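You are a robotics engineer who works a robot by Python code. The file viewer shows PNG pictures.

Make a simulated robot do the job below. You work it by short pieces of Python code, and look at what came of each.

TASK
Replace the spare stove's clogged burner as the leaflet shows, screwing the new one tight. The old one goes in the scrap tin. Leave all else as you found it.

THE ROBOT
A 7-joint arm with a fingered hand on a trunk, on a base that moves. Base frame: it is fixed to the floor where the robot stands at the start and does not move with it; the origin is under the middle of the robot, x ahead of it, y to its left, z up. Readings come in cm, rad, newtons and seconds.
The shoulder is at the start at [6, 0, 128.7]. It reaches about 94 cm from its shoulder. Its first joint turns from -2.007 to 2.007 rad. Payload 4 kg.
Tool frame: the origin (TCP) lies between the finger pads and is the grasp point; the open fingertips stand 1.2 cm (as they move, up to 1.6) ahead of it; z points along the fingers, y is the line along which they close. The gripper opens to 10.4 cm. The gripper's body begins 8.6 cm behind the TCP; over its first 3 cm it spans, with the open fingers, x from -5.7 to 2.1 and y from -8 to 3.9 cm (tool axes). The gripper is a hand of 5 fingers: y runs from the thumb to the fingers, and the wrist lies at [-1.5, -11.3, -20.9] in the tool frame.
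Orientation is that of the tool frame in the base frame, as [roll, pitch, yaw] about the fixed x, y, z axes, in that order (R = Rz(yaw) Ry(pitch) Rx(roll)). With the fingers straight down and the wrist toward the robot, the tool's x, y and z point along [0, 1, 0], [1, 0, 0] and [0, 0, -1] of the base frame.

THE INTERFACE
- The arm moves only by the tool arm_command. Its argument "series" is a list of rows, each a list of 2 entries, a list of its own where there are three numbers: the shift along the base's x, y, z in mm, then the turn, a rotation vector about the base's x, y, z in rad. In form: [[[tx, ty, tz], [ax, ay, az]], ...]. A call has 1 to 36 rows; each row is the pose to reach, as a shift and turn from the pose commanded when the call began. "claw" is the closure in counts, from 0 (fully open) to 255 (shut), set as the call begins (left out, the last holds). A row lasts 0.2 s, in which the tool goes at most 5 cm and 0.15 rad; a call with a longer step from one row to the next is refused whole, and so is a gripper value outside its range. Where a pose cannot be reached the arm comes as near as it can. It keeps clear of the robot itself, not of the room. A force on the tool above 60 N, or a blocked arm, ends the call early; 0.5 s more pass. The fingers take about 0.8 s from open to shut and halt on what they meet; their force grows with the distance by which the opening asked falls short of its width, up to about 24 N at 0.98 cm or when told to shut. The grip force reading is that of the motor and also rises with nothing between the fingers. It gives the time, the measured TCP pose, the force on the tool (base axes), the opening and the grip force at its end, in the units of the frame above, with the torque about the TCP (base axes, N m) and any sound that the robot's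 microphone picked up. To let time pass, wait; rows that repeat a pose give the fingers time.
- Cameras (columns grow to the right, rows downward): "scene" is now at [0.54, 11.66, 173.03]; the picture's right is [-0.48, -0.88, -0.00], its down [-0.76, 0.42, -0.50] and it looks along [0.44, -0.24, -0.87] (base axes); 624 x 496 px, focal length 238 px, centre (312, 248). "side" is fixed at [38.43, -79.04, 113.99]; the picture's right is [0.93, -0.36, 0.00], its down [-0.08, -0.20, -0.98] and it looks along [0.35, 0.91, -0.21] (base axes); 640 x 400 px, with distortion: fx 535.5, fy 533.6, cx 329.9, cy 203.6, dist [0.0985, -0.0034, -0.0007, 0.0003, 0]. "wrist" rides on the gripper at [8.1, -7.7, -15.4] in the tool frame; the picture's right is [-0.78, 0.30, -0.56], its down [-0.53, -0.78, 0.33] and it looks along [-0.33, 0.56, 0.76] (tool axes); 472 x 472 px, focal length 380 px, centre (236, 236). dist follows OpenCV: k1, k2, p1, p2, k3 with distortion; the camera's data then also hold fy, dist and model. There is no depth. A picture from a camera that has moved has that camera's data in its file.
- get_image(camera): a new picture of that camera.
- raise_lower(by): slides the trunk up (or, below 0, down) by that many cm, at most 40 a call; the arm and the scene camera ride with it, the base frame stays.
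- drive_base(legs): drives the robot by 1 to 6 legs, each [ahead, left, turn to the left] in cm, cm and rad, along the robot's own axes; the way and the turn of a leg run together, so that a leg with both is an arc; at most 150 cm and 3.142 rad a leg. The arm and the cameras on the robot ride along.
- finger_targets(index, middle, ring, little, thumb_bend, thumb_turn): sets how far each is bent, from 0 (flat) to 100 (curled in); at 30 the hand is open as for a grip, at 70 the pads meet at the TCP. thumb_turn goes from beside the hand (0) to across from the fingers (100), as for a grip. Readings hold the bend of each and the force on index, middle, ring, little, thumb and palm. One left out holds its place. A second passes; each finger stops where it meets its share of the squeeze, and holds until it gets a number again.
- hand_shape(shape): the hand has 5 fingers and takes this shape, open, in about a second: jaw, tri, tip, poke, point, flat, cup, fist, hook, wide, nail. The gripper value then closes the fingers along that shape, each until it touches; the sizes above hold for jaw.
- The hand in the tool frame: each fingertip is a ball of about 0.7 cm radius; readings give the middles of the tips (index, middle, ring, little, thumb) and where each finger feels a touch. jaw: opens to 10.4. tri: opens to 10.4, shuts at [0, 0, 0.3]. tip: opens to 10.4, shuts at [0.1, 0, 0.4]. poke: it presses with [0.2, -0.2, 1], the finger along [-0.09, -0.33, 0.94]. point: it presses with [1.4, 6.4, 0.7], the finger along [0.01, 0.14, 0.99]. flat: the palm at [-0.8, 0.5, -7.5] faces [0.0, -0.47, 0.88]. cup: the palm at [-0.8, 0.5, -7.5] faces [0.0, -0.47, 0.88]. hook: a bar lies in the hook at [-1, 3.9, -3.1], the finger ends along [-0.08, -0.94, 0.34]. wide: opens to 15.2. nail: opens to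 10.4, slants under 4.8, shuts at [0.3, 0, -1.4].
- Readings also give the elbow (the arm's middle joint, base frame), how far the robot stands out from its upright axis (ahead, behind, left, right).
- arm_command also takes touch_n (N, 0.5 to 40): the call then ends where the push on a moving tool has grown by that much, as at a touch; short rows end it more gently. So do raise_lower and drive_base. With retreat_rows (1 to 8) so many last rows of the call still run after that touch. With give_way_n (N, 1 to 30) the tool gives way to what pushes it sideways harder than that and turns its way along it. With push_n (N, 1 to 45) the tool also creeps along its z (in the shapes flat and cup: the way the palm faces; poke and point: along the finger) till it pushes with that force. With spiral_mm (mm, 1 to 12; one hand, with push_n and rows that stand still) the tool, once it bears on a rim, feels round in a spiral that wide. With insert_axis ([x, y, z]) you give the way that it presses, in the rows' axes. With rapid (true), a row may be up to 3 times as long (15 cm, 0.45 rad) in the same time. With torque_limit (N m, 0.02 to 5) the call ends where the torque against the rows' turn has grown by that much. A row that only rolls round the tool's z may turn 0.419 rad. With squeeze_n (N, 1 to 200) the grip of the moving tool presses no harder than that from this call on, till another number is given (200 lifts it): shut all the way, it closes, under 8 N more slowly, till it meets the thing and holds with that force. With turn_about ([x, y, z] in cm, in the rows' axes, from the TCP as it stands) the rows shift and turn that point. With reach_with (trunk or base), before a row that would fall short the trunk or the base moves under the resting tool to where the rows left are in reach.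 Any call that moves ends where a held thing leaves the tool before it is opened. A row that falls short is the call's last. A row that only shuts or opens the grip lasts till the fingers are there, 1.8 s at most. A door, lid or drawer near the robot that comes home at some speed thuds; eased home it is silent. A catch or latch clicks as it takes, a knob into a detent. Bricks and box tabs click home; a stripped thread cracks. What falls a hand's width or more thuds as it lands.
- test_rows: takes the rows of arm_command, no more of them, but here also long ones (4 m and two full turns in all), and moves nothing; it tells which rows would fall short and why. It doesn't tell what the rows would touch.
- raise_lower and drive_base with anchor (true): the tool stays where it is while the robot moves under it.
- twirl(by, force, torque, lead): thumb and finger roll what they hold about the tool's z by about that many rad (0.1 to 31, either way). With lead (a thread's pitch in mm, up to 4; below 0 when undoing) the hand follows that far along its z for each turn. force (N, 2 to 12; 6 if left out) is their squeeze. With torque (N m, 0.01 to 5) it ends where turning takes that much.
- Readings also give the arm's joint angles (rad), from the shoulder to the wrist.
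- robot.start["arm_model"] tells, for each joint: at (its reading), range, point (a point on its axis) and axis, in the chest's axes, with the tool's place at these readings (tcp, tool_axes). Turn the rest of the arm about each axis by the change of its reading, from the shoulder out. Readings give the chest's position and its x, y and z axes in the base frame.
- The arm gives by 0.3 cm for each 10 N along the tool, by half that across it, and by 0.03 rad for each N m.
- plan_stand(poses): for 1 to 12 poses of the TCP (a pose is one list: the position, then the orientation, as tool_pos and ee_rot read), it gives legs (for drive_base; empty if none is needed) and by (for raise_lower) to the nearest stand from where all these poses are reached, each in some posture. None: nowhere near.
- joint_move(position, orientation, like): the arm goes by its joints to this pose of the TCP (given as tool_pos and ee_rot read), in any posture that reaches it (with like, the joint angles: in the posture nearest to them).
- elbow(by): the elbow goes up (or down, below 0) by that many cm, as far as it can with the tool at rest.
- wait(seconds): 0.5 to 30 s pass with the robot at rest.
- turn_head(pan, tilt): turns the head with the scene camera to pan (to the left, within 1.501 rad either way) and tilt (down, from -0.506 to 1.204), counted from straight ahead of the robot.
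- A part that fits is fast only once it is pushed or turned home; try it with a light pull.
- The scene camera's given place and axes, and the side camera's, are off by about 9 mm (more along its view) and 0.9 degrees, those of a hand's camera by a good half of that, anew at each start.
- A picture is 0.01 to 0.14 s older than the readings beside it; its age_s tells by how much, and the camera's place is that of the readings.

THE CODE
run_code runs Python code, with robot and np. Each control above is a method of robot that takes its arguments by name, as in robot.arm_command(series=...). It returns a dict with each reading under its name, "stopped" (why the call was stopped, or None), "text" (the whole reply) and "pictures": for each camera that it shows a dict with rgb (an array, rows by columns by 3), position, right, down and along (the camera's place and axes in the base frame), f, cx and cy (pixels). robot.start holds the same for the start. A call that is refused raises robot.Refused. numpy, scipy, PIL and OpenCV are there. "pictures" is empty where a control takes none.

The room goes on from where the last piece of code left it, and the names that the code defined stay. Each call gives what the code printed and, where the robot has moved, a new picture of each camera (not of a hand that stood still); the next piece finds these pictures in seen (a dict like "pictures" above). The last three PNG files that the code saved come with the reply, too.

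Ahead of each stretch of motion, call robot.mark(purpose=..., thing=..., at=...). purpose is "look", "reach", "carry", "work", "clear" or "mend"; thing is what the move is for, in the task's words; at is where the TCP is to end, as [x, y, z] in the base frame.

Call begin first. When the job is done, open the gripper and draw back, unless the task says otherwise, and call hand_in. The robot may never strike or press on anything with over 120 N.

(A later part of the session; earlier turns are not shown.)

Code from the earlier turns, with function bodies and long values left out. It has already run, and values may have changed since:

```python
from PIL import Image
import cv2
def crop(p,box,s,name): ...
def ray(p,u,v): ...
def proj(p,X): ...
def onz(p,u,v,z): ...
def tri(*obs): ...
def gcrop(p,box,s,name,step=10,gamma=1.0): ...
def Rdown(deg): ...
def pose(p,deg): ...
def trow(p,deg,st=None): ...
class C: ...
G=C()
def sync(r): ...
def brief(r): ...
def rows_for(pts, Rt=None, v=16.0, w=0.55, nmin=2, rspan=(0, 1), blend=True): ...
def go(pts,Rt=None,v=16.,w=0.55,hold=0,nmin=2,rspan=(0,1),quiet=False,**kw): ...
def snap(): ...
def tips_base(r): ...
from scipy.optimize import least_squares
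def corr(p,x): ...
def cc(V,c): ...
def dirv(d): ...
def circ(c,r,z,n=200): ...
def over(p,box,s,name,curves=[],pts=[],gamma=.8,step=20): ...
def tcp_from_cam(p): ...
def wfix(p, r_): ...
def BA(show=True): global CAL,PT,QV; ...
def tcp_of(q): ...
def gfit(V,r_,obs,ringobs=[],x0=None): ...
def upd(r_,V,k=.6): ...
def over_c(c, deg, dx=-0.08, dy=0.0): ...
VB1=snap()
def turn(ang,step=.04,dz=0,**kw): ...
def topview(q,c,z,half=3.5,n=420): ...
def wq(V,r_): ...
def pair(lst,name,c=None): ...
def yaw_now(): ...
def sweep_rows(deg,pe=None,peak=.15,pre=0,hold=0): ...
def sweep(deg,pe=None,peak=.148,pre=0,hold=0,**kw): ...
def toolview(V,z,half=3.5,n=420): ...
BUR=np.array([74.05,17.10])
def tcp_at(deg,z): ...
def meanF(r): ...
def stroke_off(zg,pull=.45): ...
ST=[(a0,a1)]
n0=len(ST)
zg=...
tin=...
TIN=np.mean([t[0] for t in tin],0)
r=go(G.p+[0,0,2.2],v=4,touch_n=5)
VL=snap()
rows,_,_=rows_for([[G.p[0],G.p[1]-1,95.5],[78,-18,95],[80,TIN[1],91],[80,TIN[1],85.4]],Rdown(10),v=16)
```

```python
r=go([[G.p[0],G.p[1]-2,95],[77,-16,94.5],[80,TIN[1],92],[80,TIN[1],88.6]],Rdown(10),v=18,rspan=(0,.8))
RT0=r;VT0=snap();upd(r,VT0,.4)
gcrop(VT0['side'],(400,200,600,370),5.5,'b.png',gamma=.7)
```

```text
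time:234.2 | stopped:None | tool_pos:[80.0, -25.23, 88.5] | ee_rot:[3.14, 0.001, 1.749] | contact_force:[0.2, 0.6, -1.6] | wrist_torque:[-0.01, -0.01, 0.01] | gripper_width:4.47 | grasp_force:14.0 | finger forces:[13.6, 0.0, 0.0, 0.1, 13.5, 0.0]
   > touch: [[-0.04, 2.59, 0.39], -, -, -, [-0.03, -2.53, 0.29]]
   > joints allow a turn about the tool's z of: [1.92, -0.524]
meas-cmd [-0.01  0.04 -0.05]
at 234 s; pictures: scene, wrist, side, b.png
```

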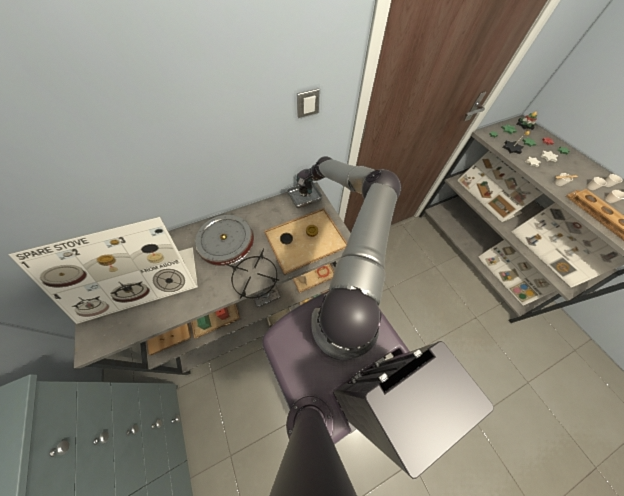

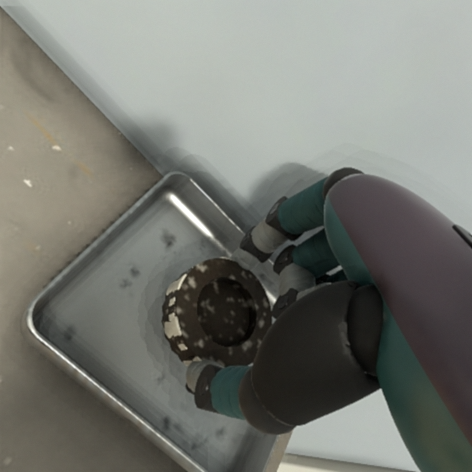

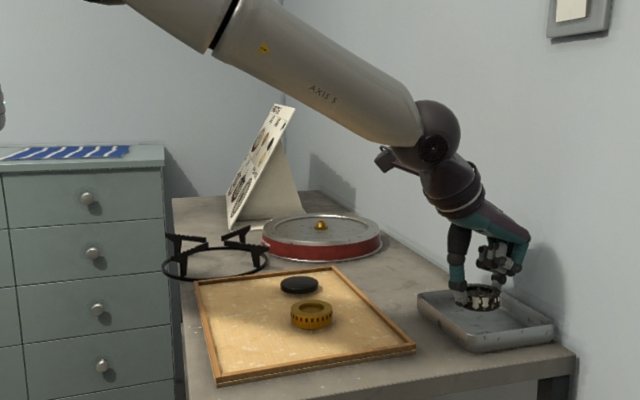

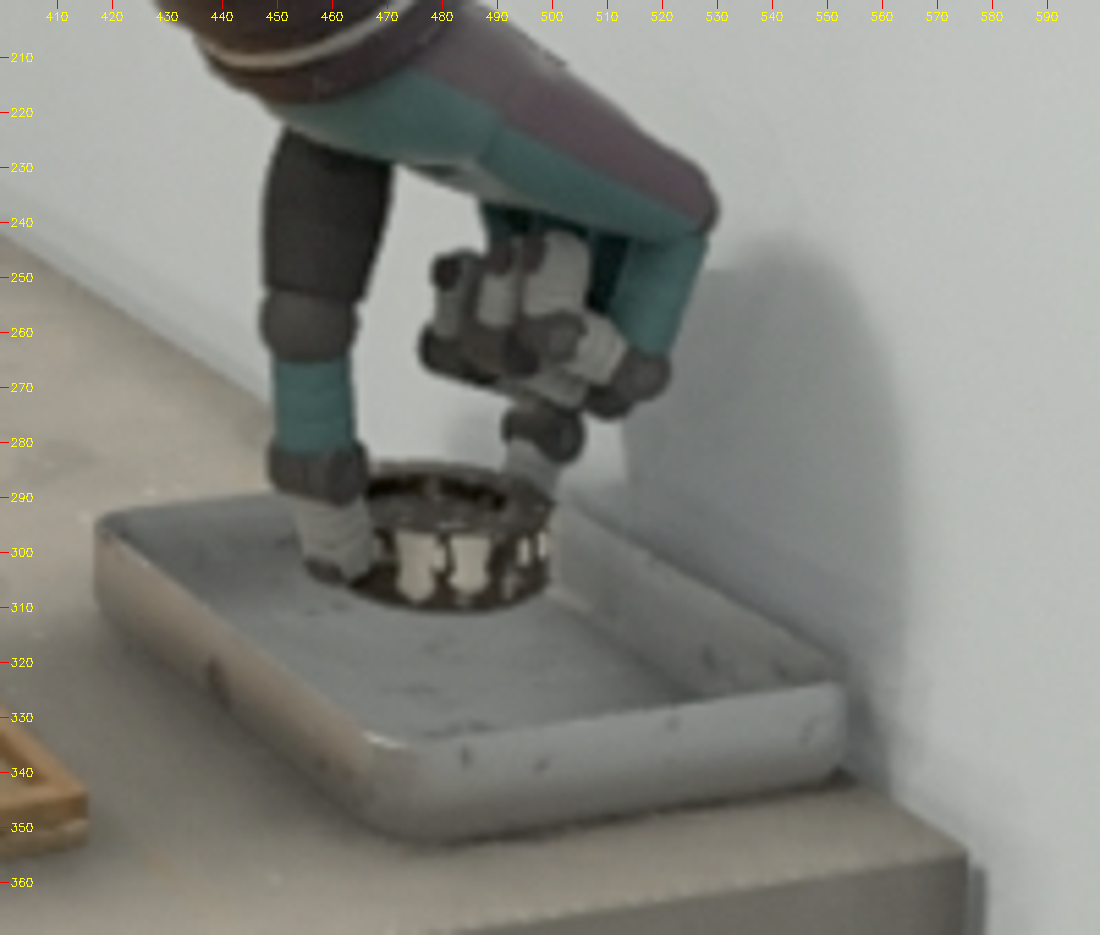

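```python
r=go([G.p[0],G.p[1],85.1],v=3.5,touch_n=3)
RT1=r;VT1=snap()
gcrop(VT1['side'],(400,200,600,370),5.5,'b.png',gamma=.7)
```

```text
time:236.3 | stopped:stopped in row 7: the force on the tool changed by as much as was asked; the commanded pose now lies on the row's line, as far along as the tool got | tool_pos:[79.95, -25.36, 86.12] | ee_rot:[3.138, 0.001, 1.749] | contact_force:[-0.2, -0.3, -0.6] | wrist_torque:[0.0, -0.04, 0.03] | gripper_width:4.45 | grasp_force:14.2 | finger forces:[13.9, 0.0, 0.0, 0.1, 13.8, 0.0]
   > touch: [[-0.05, 2.6, 0.51], -, -, -, [-0.01, -2.66, 0.34]]
   > joints allow a turn about the tool's z of: [1.92, -0.524]
at 236 s; pictures: scene, wrist, side, b.png
```

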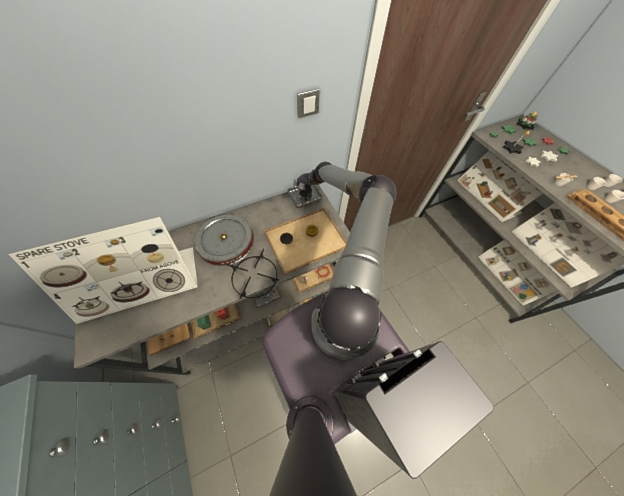

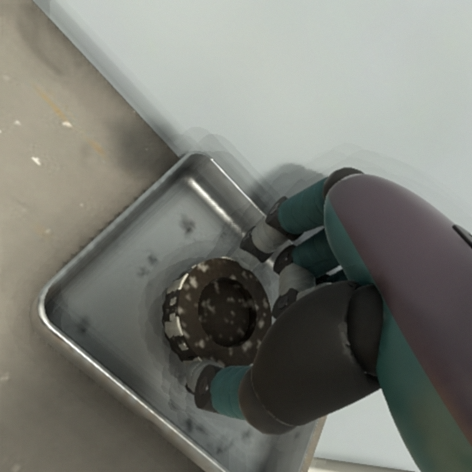

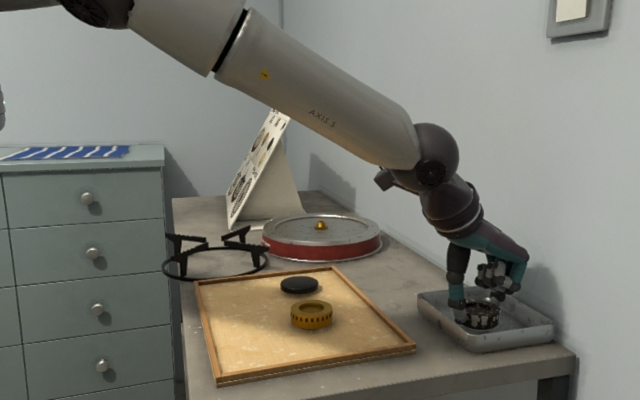

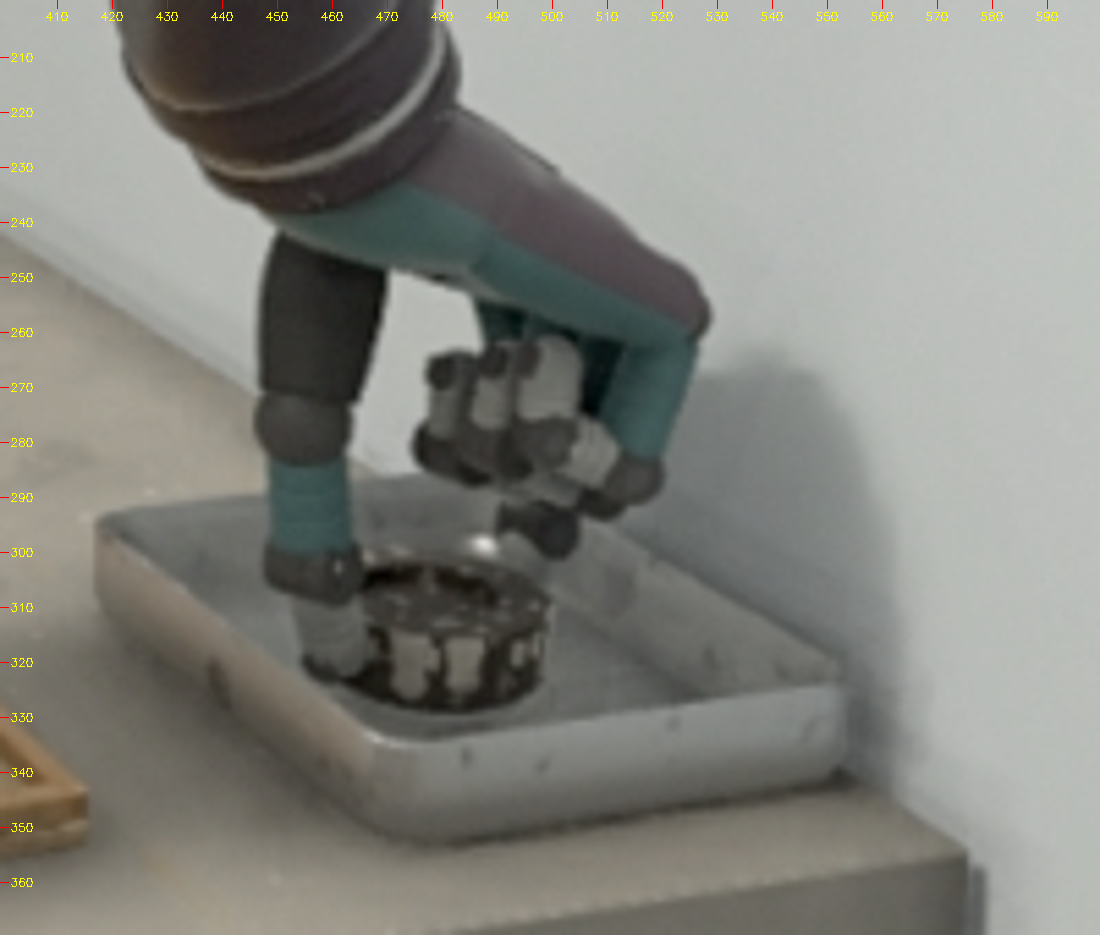

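```python
c=G.p[:2]
over(cc(VT1,'side'),(430,270,540,350),10,'b.png',[circ(c,2.6,84.7),circ(c,2.6,86.7),circ(c,2.6,84.05)],gamma=.7,step=10)
Image.fromarray(np.concatenate([toolview(VT0,-.55),toolview(VT1,-.55)],1)).save('a.png')
```

```text
at 236 s; pictures: b.png, a.png
```

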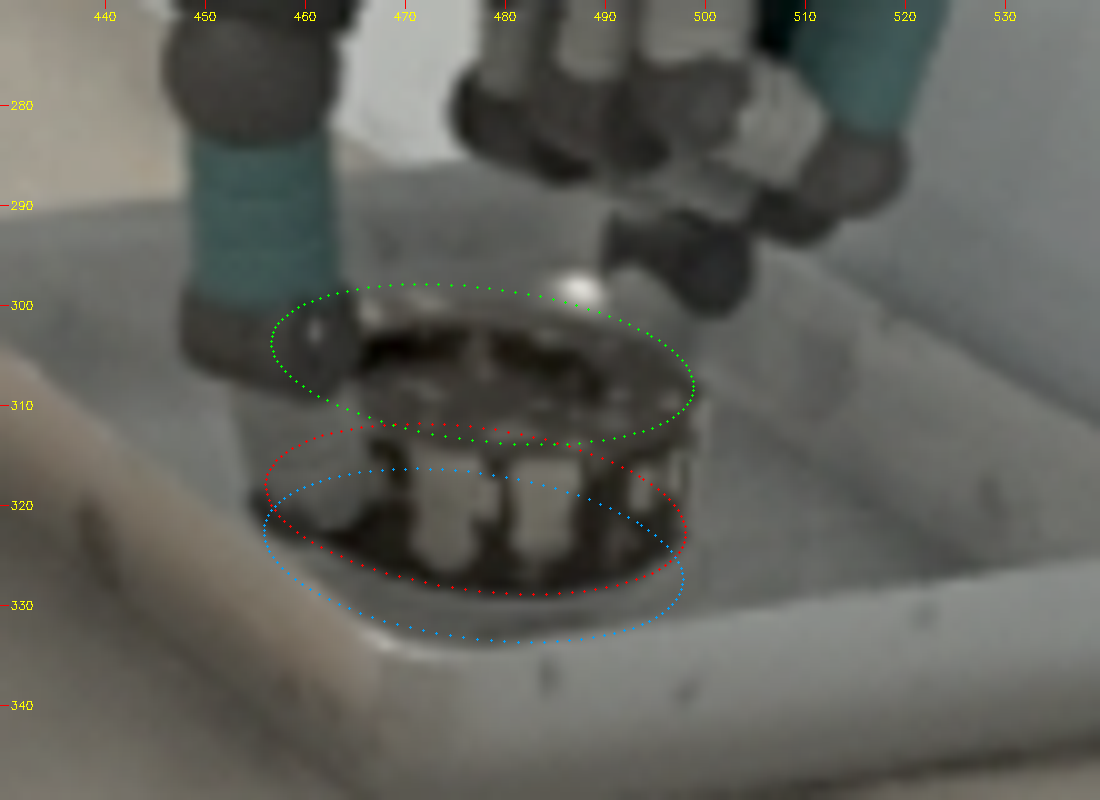

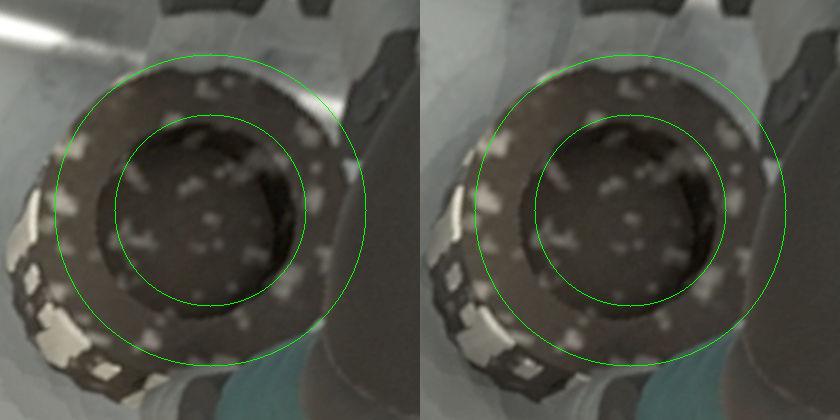

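```python
r=go([G.p[0],G.p[1],85.3],v=1.5,touch_n=3.5,hold=2)
```

```text
time:237.6 | stopped:stopped in row 4: the force on the tool changed by as much as was asked; the commanded pose now lies on the row's line, as far along as the tool got | tool_pos:[79.95, -25.35, 86.09] | ee_rot:[3.138, 0.001, 1.749] | contact_force:[-0.5, 0.4, 1.7] | wrist_torque:[-0.01, 0.0, 0.02] | gripper_width:4.45 | grasp_force:13.8 | finger forces:[13.7, 0.0, 0.1, 0.0, 14.1, 0.0]
   > touch: [[-0.04, 2.65, 0.36], -, -, -, [0.06, -2.63, 0.32]]
   > joints allow a turn about the tool's z of: [1.92, -0.524]
at 238 s; pictures: scene, wrist, side
```

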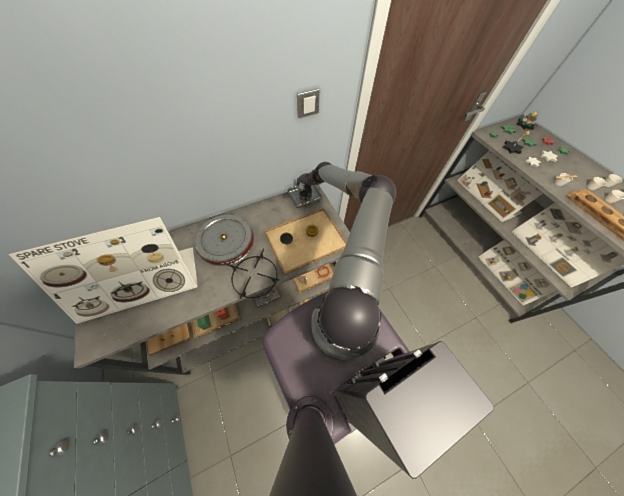

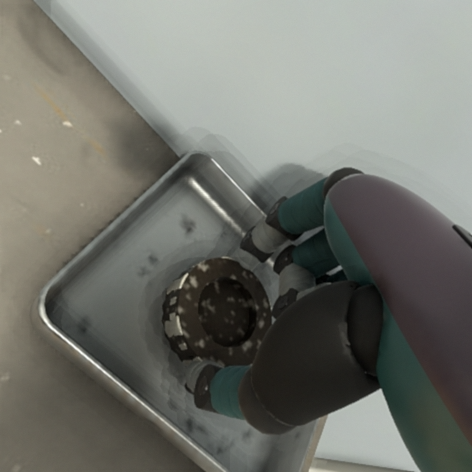

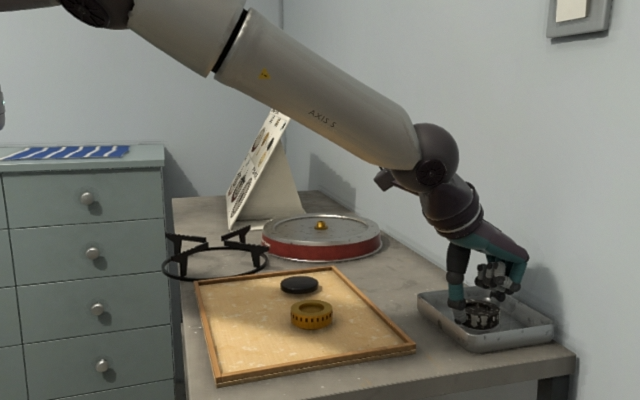

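```python
robot.mark(purpose='clear',thing='clogged burner',at=[79,-25,92])
r=robot.arm_command(series=[[[0,0,0],[0,0,0]]],claw=112); brief(r)
r=go([[G.p[0],G.p[1],89.5],[74,-23.5,93]],v=14)
RT2=r;VT2=snap()
NEW=PT['new'][:2].copy()
robot.mark(purpose='reach',thing='new burner',at=[*NEW,85.95])
r=robot.hand_shape(shape='tri')
r=go([[NEW[0]+2,NEW[1]-.5,92.5],[*NEW,89.7]],Rdown(25),v=16,claw=72); print(r['fingertips'])
RN0=r;VN0=snap(); upd(r,VN0,.6)
over(wq(VN0,r),(100,220,300,430),5,'a.png',[circ(NEW,2.6,86.5),circ(NEW,1.6,86.5)],list(tips_base(r)),gamma=.8)
over(cc(VN0,'side'),(260,240,370,340),10,'b.png',[circ(NEW,2.6,86.5),circ(NEW,2.6,84.5)],list(tips_base(r)),step=10,gamma=.8)
```

```text
time:239.1 | stopped:None | tool_pos:[80.11, -25.23, 86.05] | ee_rot:[3.14, 0.001, 1.749] | contact_force:[-0.3, 0.9, 0.3] | wrist_torque:[-0.01, 0.0, -0.01] | gripper_width:6.01 | grasp_force:0.0 | finger forces:[0.0, 0.1, 0.0, 0.0, 0.0, 0.1]
   > mean force: [-0.12, -0.2, 0.57]
   > joints allow a turn about the tool's z of: [1.92, -0.524]
time:240.8 | stopped:None | tool_pos:[74.27, -23.27, 92.94] | ee_rot:[3.138, 0.003, 1.749] | contact_force:[-0.2, -0.1, 0.1] | wrist_torque:[0.01, -0.01, 0.0] | gripper_width:6.02 | grasp_force:0.2 | finger forces:[0.0, 0.0, 0.0, 0.0, 0.1, 0.0]
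   > joints allow a turn about the tool's z of: [2.618, -1.222]
time:244.0 | stopped:None | tool_pos:[59.99, -17.26, 89.74] | ee_rot:[-3.138, 0.0, 2.001] | contact_force:[-0.1, -0.2, 0.2] | wrist_torque:[-0.02, 0.0, 0.01] | gripper_width:7.49 | grasp_force:0.1 | finger forces:[0.0, 0.0, 0.0, 0.0, 0.1, 0.0]
   > joints allow a turn about the tool's z of: [1.396, -2.793]
[[0.85, 4.42, 0.38], [-0.95, 4.44, 0.44], [-2.48, -0.72, -5.46], [-3.65, -0.78, -6.05], [-0.02, -4.49, 0.38]]
meas-cmd [0.1  0.21 0.02]
at 244 s; pictures: scene, wrist, side, a.png, b.png
```

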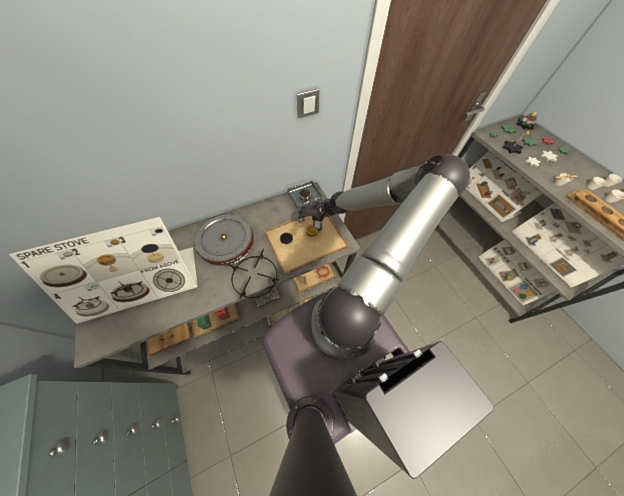

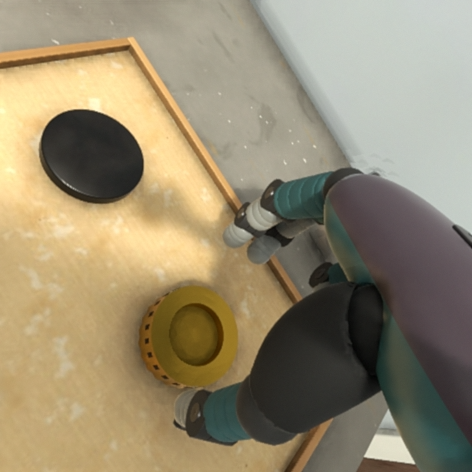

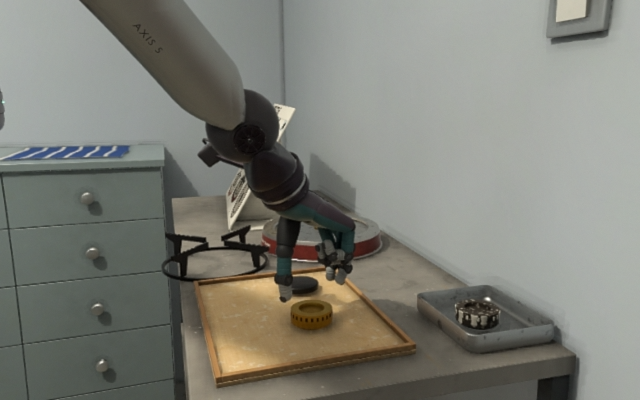

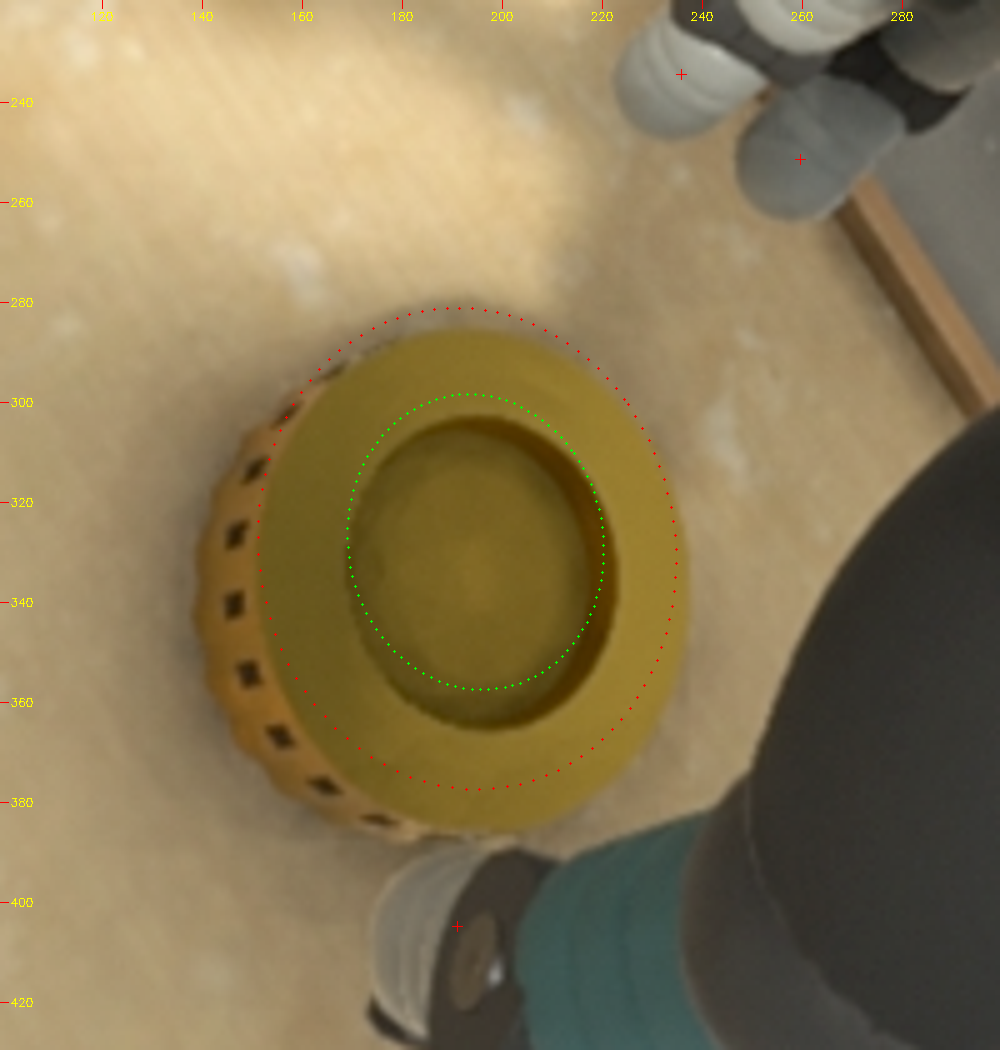

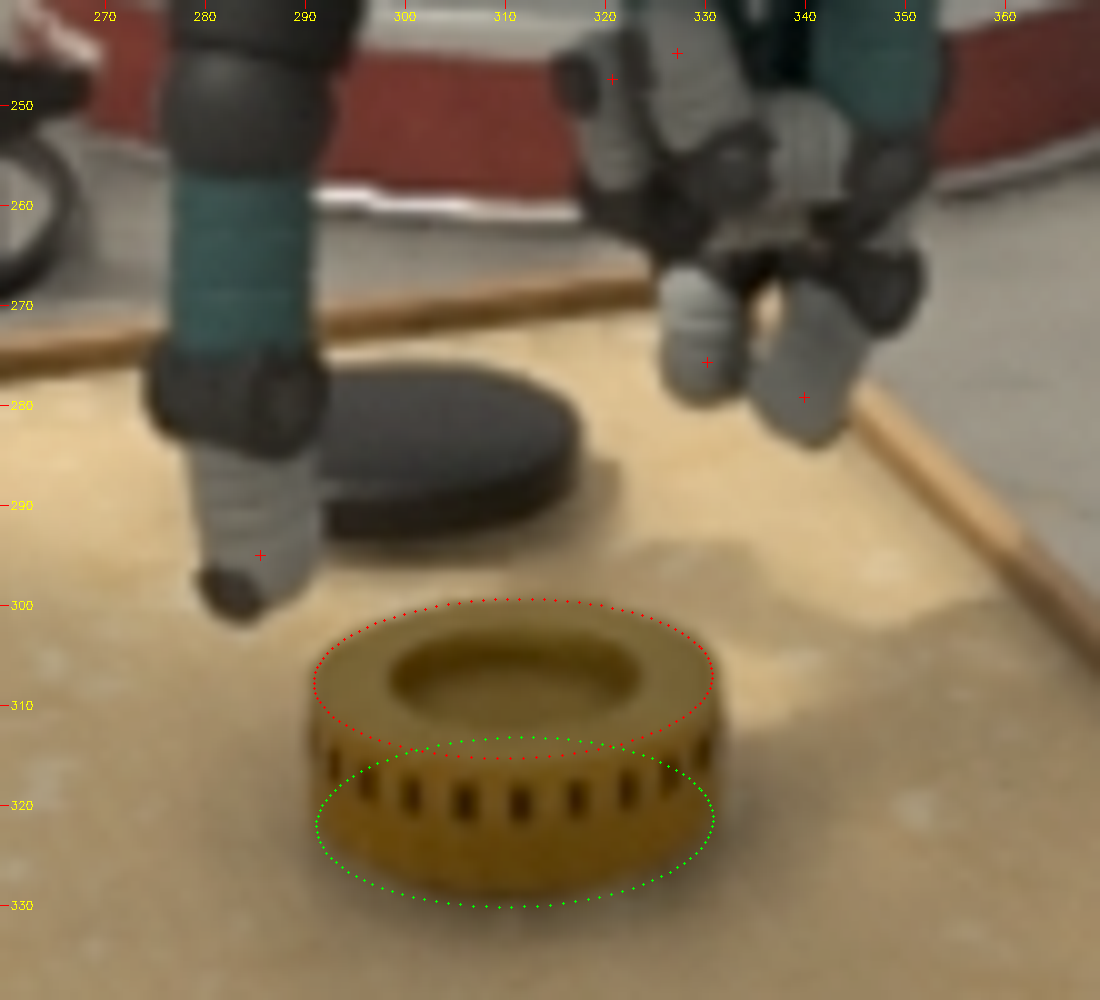

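```python
def fitcirc(q,pts,z):
    X=np.array([onz(q,u,v,z) for u,v in pts])[:,:2]
    s=least_squares(lambda x:np.linalg.norm(X-x[:2],axis=1)-x[2],np.r_[X.mean(0),2]);return s.x.round(3),np.abs(s.fun).max().round(3)
e=[(465,329),(690,570),(485,832),(256,545),(620,395),(630,765),(330,760),(320,385)]
e=[(100+x/5-.5,220+y/5-.5) for x,y in e]
w=wq(VN0,RN0)
for z in (86.5,86.65,86.8):
    c=fitcirc(w,e,z);print(z,c,proj(cc(VN0,'side'),[*c[0][:2],z]).round(1))
c=fitcirc(w,e,86.6)[0]; NEW=c[:2]+ (G.p-tcp_of(w))[:2]; print(NEW,G.p,tcp_of(w))
r=go([*over_c(NEW,25,-0.03,-0.17),86.05],v=8)
r=robot.arm_command(series=[[[0,0,0],[0,0,0]]],claw=255,squeeze_n=14); print(r['text'])
RN1=r;VN1=snap()
Image.fromarray(np.concatenate([toolview(VN1,-.55),toolview(VB1,-.55)],1)).save('a.png')
gcrop(VN1['side'],(260,240,370,340),10,'b.png')
```

```text
86.5 (array([ 59.668, -17.791,   2.715]), np.float64(0.047)) [[310.7 308.1]]
86.65 (array([ 59.59 , -17.754,   2.693]), np.float64(0.046)) [[310. 307.]]
86.8 (array([ 59.512, -17.717,   2.672]), np.float64(0.046)) [[309.3 305.9]]
[ 59.54708334 -17.87419628] [ 59.86207926 -17.3761353   89.7127308 ] [ 59.93099592 -17.26893903  89.73373732]
time:245.1 | stopped:None | tool_pos:[59.84, -17.69, 85.94] | ee_rot:[-3.138, -0.002, 2.001] | contact_force:[1.0, 0.5, 0.2] | wrist_torque:[0.0, 0.02, -0.01] | gripper_width:7.49 | grasp_force:0.1 | finger forces:[0.0, 0.1, 0.0, 0.0, 0.1, 0.0]
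   > joints allow a turn about the tool's z of: [1.571, -2.793]
time: 247.2
tool_pos: [59.82, -17.69, 85.92]
ee_rot: [-3.138, -0.002, 2.001]
contact_force: [0.0, -0.2, 0.3]
mean force: [-0.31, -0.05, 0.08]
wrist_torque: [-0.02, 0.02, 0.02]
gripper_width: 4.52
grasp_force: 14.5
shape: tri
bend: [54.0, 54.0, 99.0, 100.0, 53.0, 100.0]
finger forces: [6.3, 7.2, 0.1, 0.1, 13.8, 0.1]
fingertips: [[0.94, 2.87, 0.41], [-0.88, 2.93, 0.38], [-2.52, -0.68, -6.1], [-3.6, -0.75, -6.68], [0.1, -3.32, 0.36]]
touch: [[0.75, 2.38, 0.45], [-0.8, 2.38, 0.45], -, -, [-0.11, -2.89, 0.33]]
joint angles: [1.168, 1.384, 0.723, 1.677, -0.869, 0.091, -0.6]
elbow: [28.26, -31.54, 133.23]
joints allow a turn about the tool's z of: [1.571, -2.793]
trunk travel left (down, up): [-84.9, 14.1]
robot x, y, heading: [8.32, 0.15, -0.001]
stands out: [57.4, 27.6, 27.6, 39.2]
chest position: [9.05, -0.03, 126.91]
chest axes: [[1.0, 0.0, -0.0012], [0.0, 1.0, 0.0008], [0.0012, -0.0008, 1.0]]
head pan, tilt: [-0.501, 1.045]
at 247 s; pictures: scene, wrist, side, a.png, b.png
```

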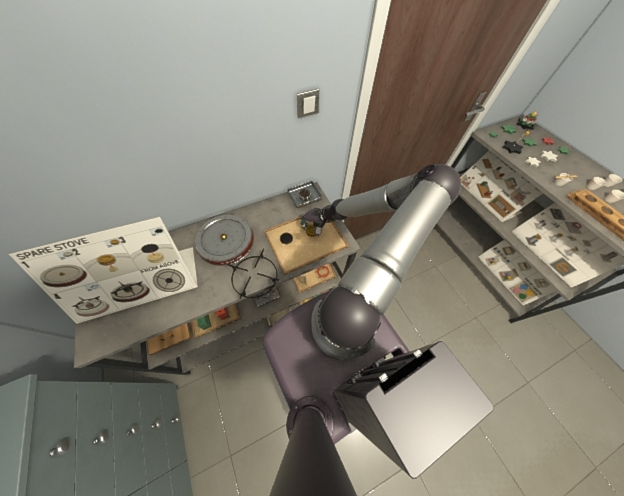

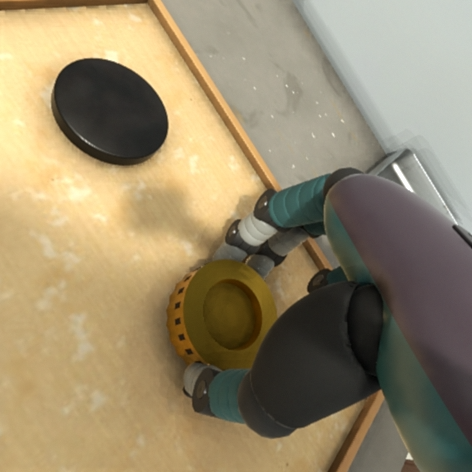

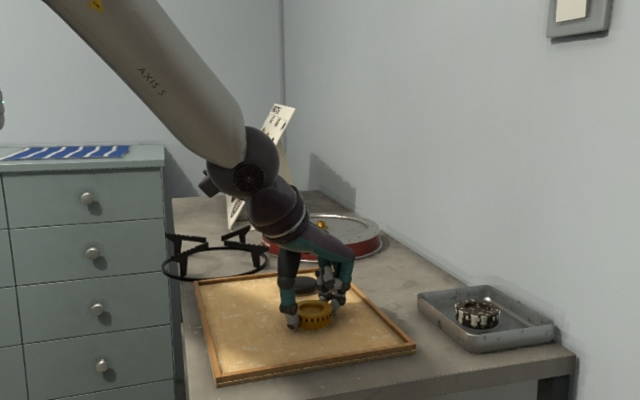

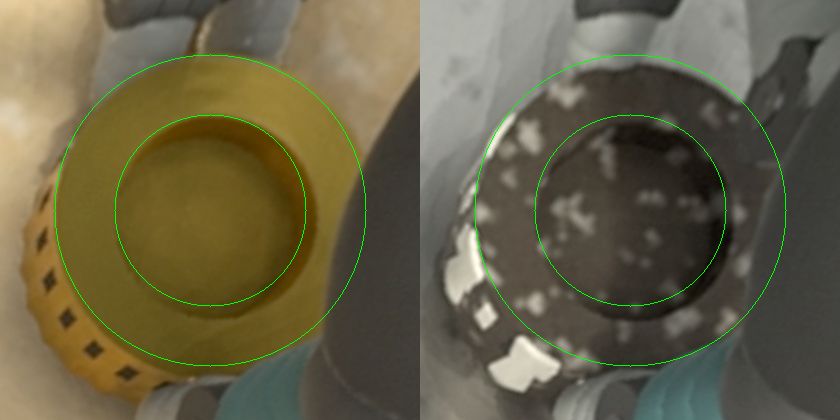

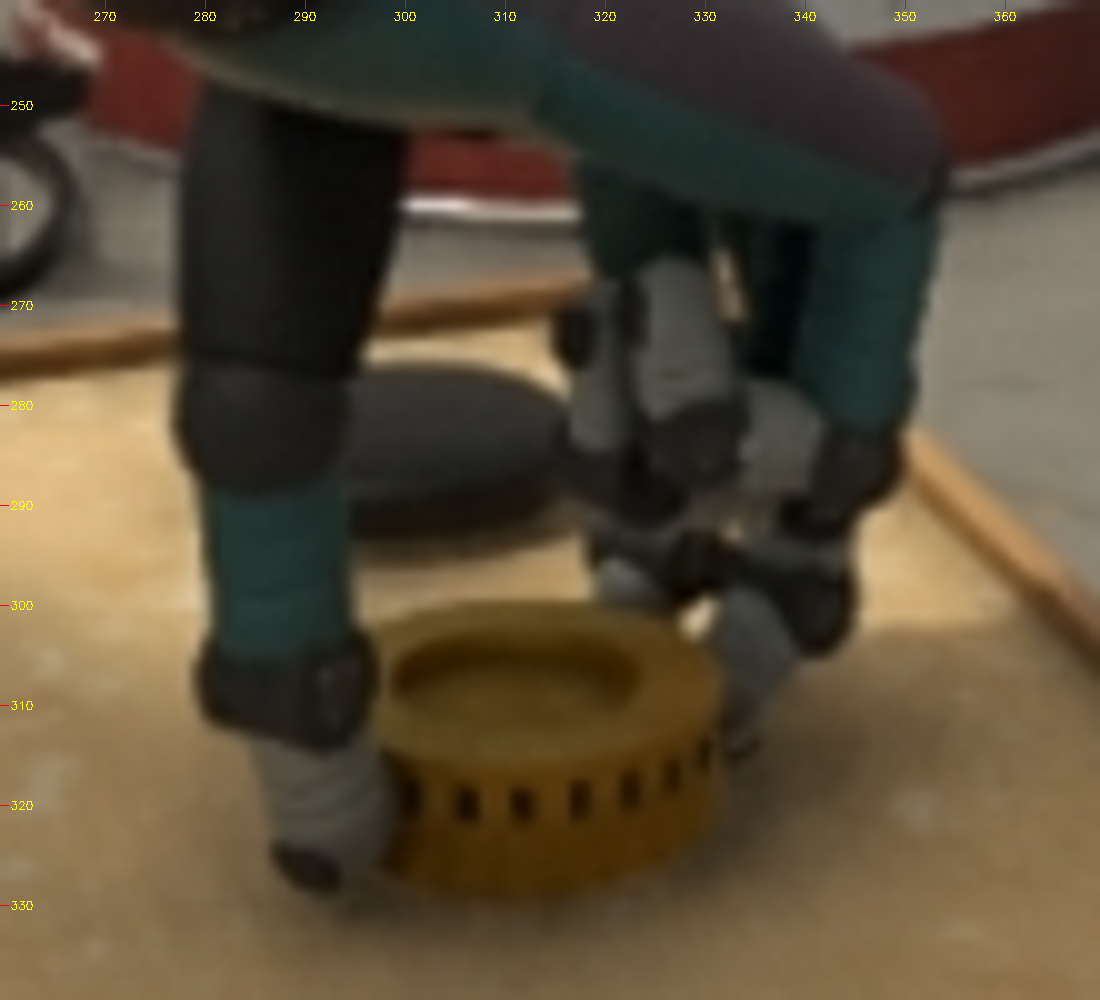

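```python
upd(RN1,VN1,.5)
robot.mark(purpose='carry',thing='new burner',at=[*BUR,90.0])
t=over_c(BUR,90,-0.04,-0.2)
pts=[[G.p[0],G.p[1],91],[68,2,96],[*t,96]]
rows,_,_=rows_for(pts,Rdown(90),v=16,rspan=(.15,1));print(len(rows),robot.test_rows(series=rows)['text'])
r=go(pts,Rdown(90),v=16,rspan=(.15,1),hold=1)
RN2=r;VN2=snap(); upd(r,VN2,.5)
over(wq(VN2,r),(80,230,300,430),5,'a.png',[circ(BUR,.8,88.8),circ(BUR,1.35,87.8)],gamma=.8)
Image.fromarray(np.concatenate([toolview(VN1,-.7),toolview(VN2,-.7)],1)).save('b.png')
gcrop(VN2['side'],(280,160,360,240),12,'c.png',gamma=.7)
```

```text
meas-cmd [ 0.03  0.11 -0.13]
20 every row is in reach
fingertips at the last pose, as now bent (base frame): [[73.2, 20.1, 95.6], [75.0, 20.2, 95.6], [76.6, 16.6, 102.1], [77.7, 16.5, 102.7], [74.1, 14.0, 95.7]]
time:252.1 | stopped:None | tool_pos:[74.24, 17.37, 96.16] | ee_rot:[3.14, 0.003, 3.137] | contact_force:[-0.4, 0.1, -1.0] | wrist_torque:[-0.02, 0.01, 0.0] | gripper_width:4.45 | grasp_force:13.8 | finger forces:[6.2, 7.7, 0.1, 0.1, 13.3, 0.1]
   > touch: [[0.72, 2.43, 0.44], [-0.81, 2.38, 0.42], -, -, [-0.06, -2.69, 0.33]]
   > joints allow a turn about the tool's z of: [3.665, -0.698]
meas-cmd [0.12 0.06 0.15]
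at 252 s; pictures: scene, wrist, side, a.png, b.png, c.png
```

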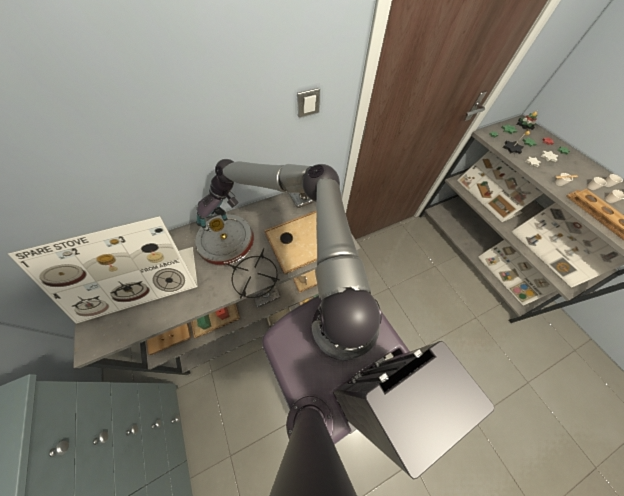

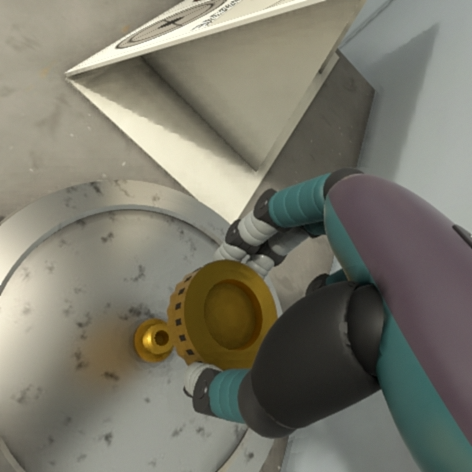

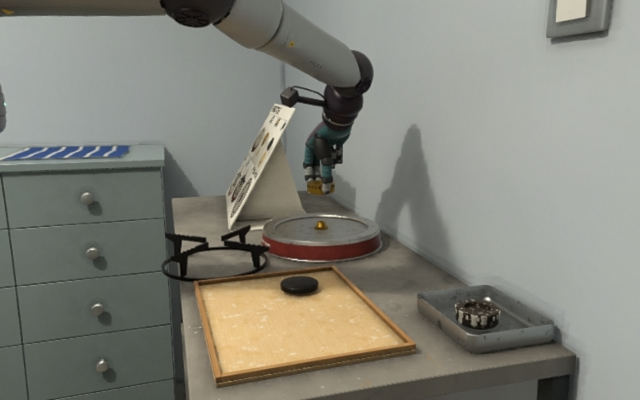

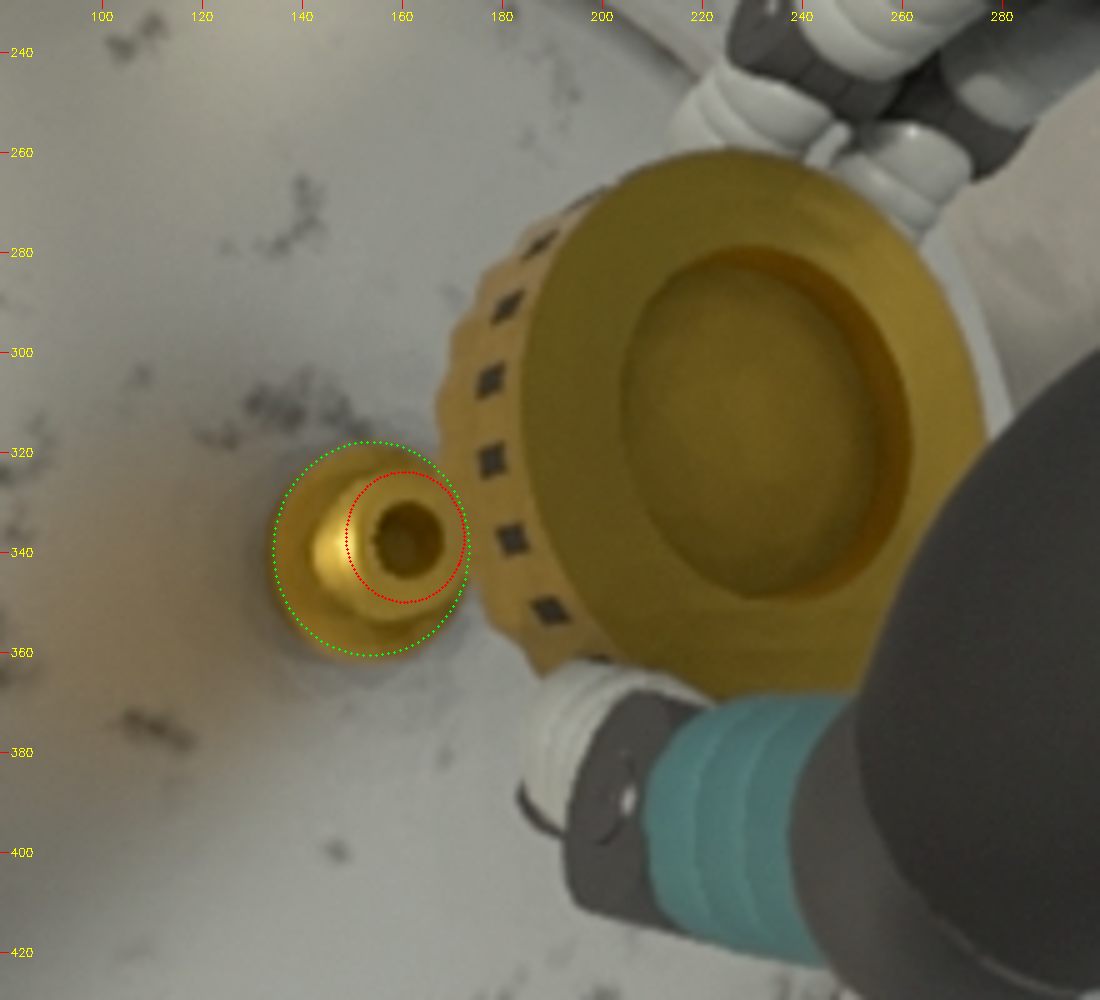

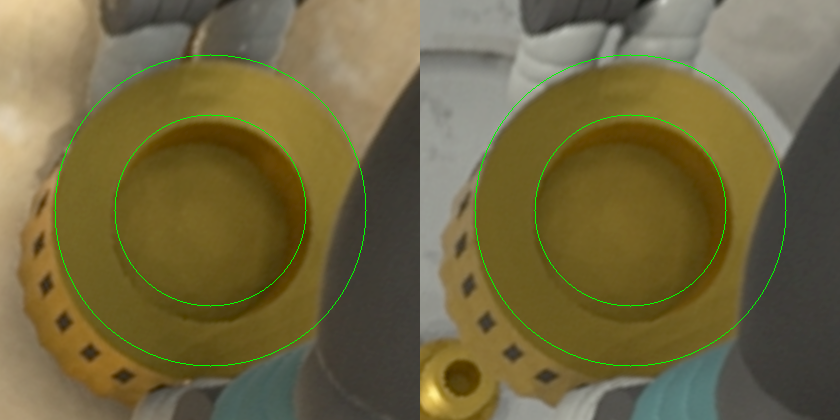

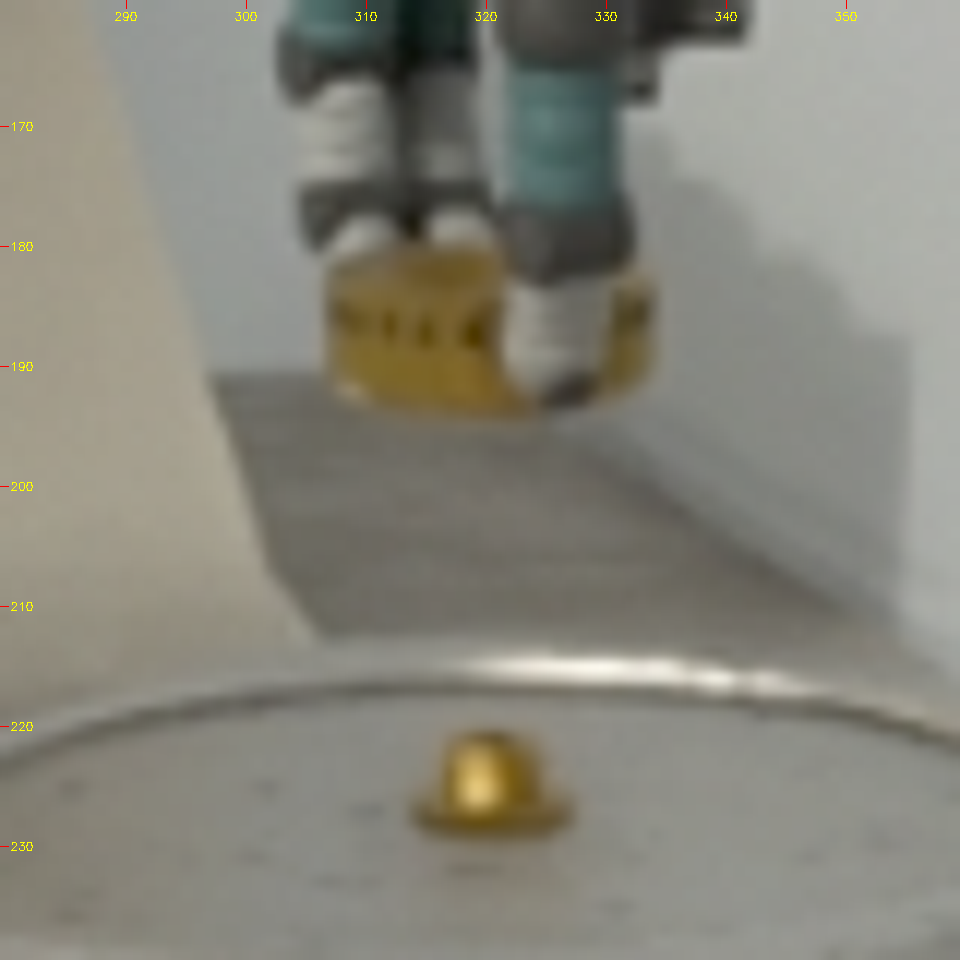

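```python
t=over_c(BUR,90,-0.05,-0.19)
r=go([*t,91.0],v=7)
RN3=r;VN3=snap()
r=go([*t,89.4],v=1.5,touch_n=4.5)
RN4=r;VN4=snap(); print(r['text'])
Image.fromarray(np.concatenate([toolview(VN3,-.7),toolview(VN4,-.7)],1)).save('b.png')
def sidecmp(lst,name,box=(298,200,344,236),s=12):
    ims=[np.array(Image.fromarray((255*(V['side']['rgb']/255.)**.7).astype(np.uint8)).crop(box).resize(((box[2]-box[0])*s,(box[3]-box[1])*s),Image.BICUBIC)) for V in lst]
    a=np.concatenate(ims,1).copy()
    for v in range(box[1],box[3],5):
        y=int((v-box[1]+.5)*s);a[y,::6]=(255,0,0);cv2.putText(a,str(v),(0,y),0,.4,(255,255,0))
    Image.fromarray(a).save(name)
sidecmp([ST[-1][0][0],ST[-2][1][0],VN4],'c.png')
```

```text
time:253.8 | stopped:None | tool_pos:[73.94, 17.14, 91.04] | ee_rot:[3.14, 0.003, 3.137] | contact_force:[1.0, 0.5, -2.3] | wrist_torque:[0.0, 0.01, 0.02] | gripper_width:4.44 | grasp_force:14.8 | finger forces:[6.2, 7.5, 0.1, 0.0, 13.4, 0.0]
   > touch: [[0.78, 2.37, 0.38], [-0.8, 2.33, 0.46], -, -, [-0.1, -2.78, 0.33]]
   > joints allow a turn about the tool's z of: [3.491, -0.698]
time:256.1 | stopped:stopped in row 8: the force on the tool changed by as much as was asked; the commanded pose now lies on the row's line, as far along as the tool got | tool_pos:[74.12, 17.26, 89.6] | ee_rot:[3.139, 0.002, 3.135] | contact_force:[1.2, -0.1, 1.9] | wrist_torque:[-0.01, 0.0, -0.05] | gripper_width:4.44 | grasp_force:14.1 | finger forces:[6.3, 8.0, 0.1, 0.0, 13.7, 0.2]
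   > touch: [[0.73, 2.34, 0.4], [-0.8, 2.36, 0.29], -, -, [-0.15, -2.72, 0.36]]
   > joints allow a turn about the tool's z of: [3.491, -0.698]
time: 256.1
tool_pos: [74.12, 17.26, 89.6]
ee_rot: [3.139, 0.002, 3.135]
contact_force: [1.2, -0.1, 1.9]
wrist_torque: [-0.01, 0.0, -0.05]
gripper_width: 4.44
grasp_force: 14.1
shape: tri
bend: [54.0, 53.0, 100.0, 100.0, 53.0, 100.0]
finger forces: [6.3, 8.0, 0.1, 0.0, 13.7, 0.2]
fingertips: [[0.94, 2.87, 0.41], [-0.88, 2.93, 0.38], [-2.54, -0.49, -6.52], [-3.73, -0.46, -6.98], [0.01, -3.23, 0.27]]
touch: [[0.73, 2.34, 0.4], [-0.8, 2.36, 0.29], -, -, [-0.15, -2.72, 0.36]]
joint angles: [0.354, 1.672, 1.211, 0.935, -0.766, 0.944, -1.316]
elbow: [47.58, -12.15, 122.71]
joints allow a turn about the tool's z of: [3.491, -0.698]
trunk travel left (down, up): [-84.2, 14.8]
robot x, y, heading: [8.33, 0.15, -0.001]
stands out: [71.7, 27.6, 27.6, 27.6]
chest position: [9.08, 0.0, 126.07]
chest axes: [[1.0, 0.0, -0.0023], [0.0, 1.0, -0.0005], [0.0023, 0.0005, 1.0]]
head pan, tilt: [-0.501, 1.045]
stopped in row 8: the force on the tool changed by as much as was asked; the commanded pose now lies on the row's line, as far along as the tool got
at 256 s; pictures: scene, wrist, side, b.png, c.png
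```

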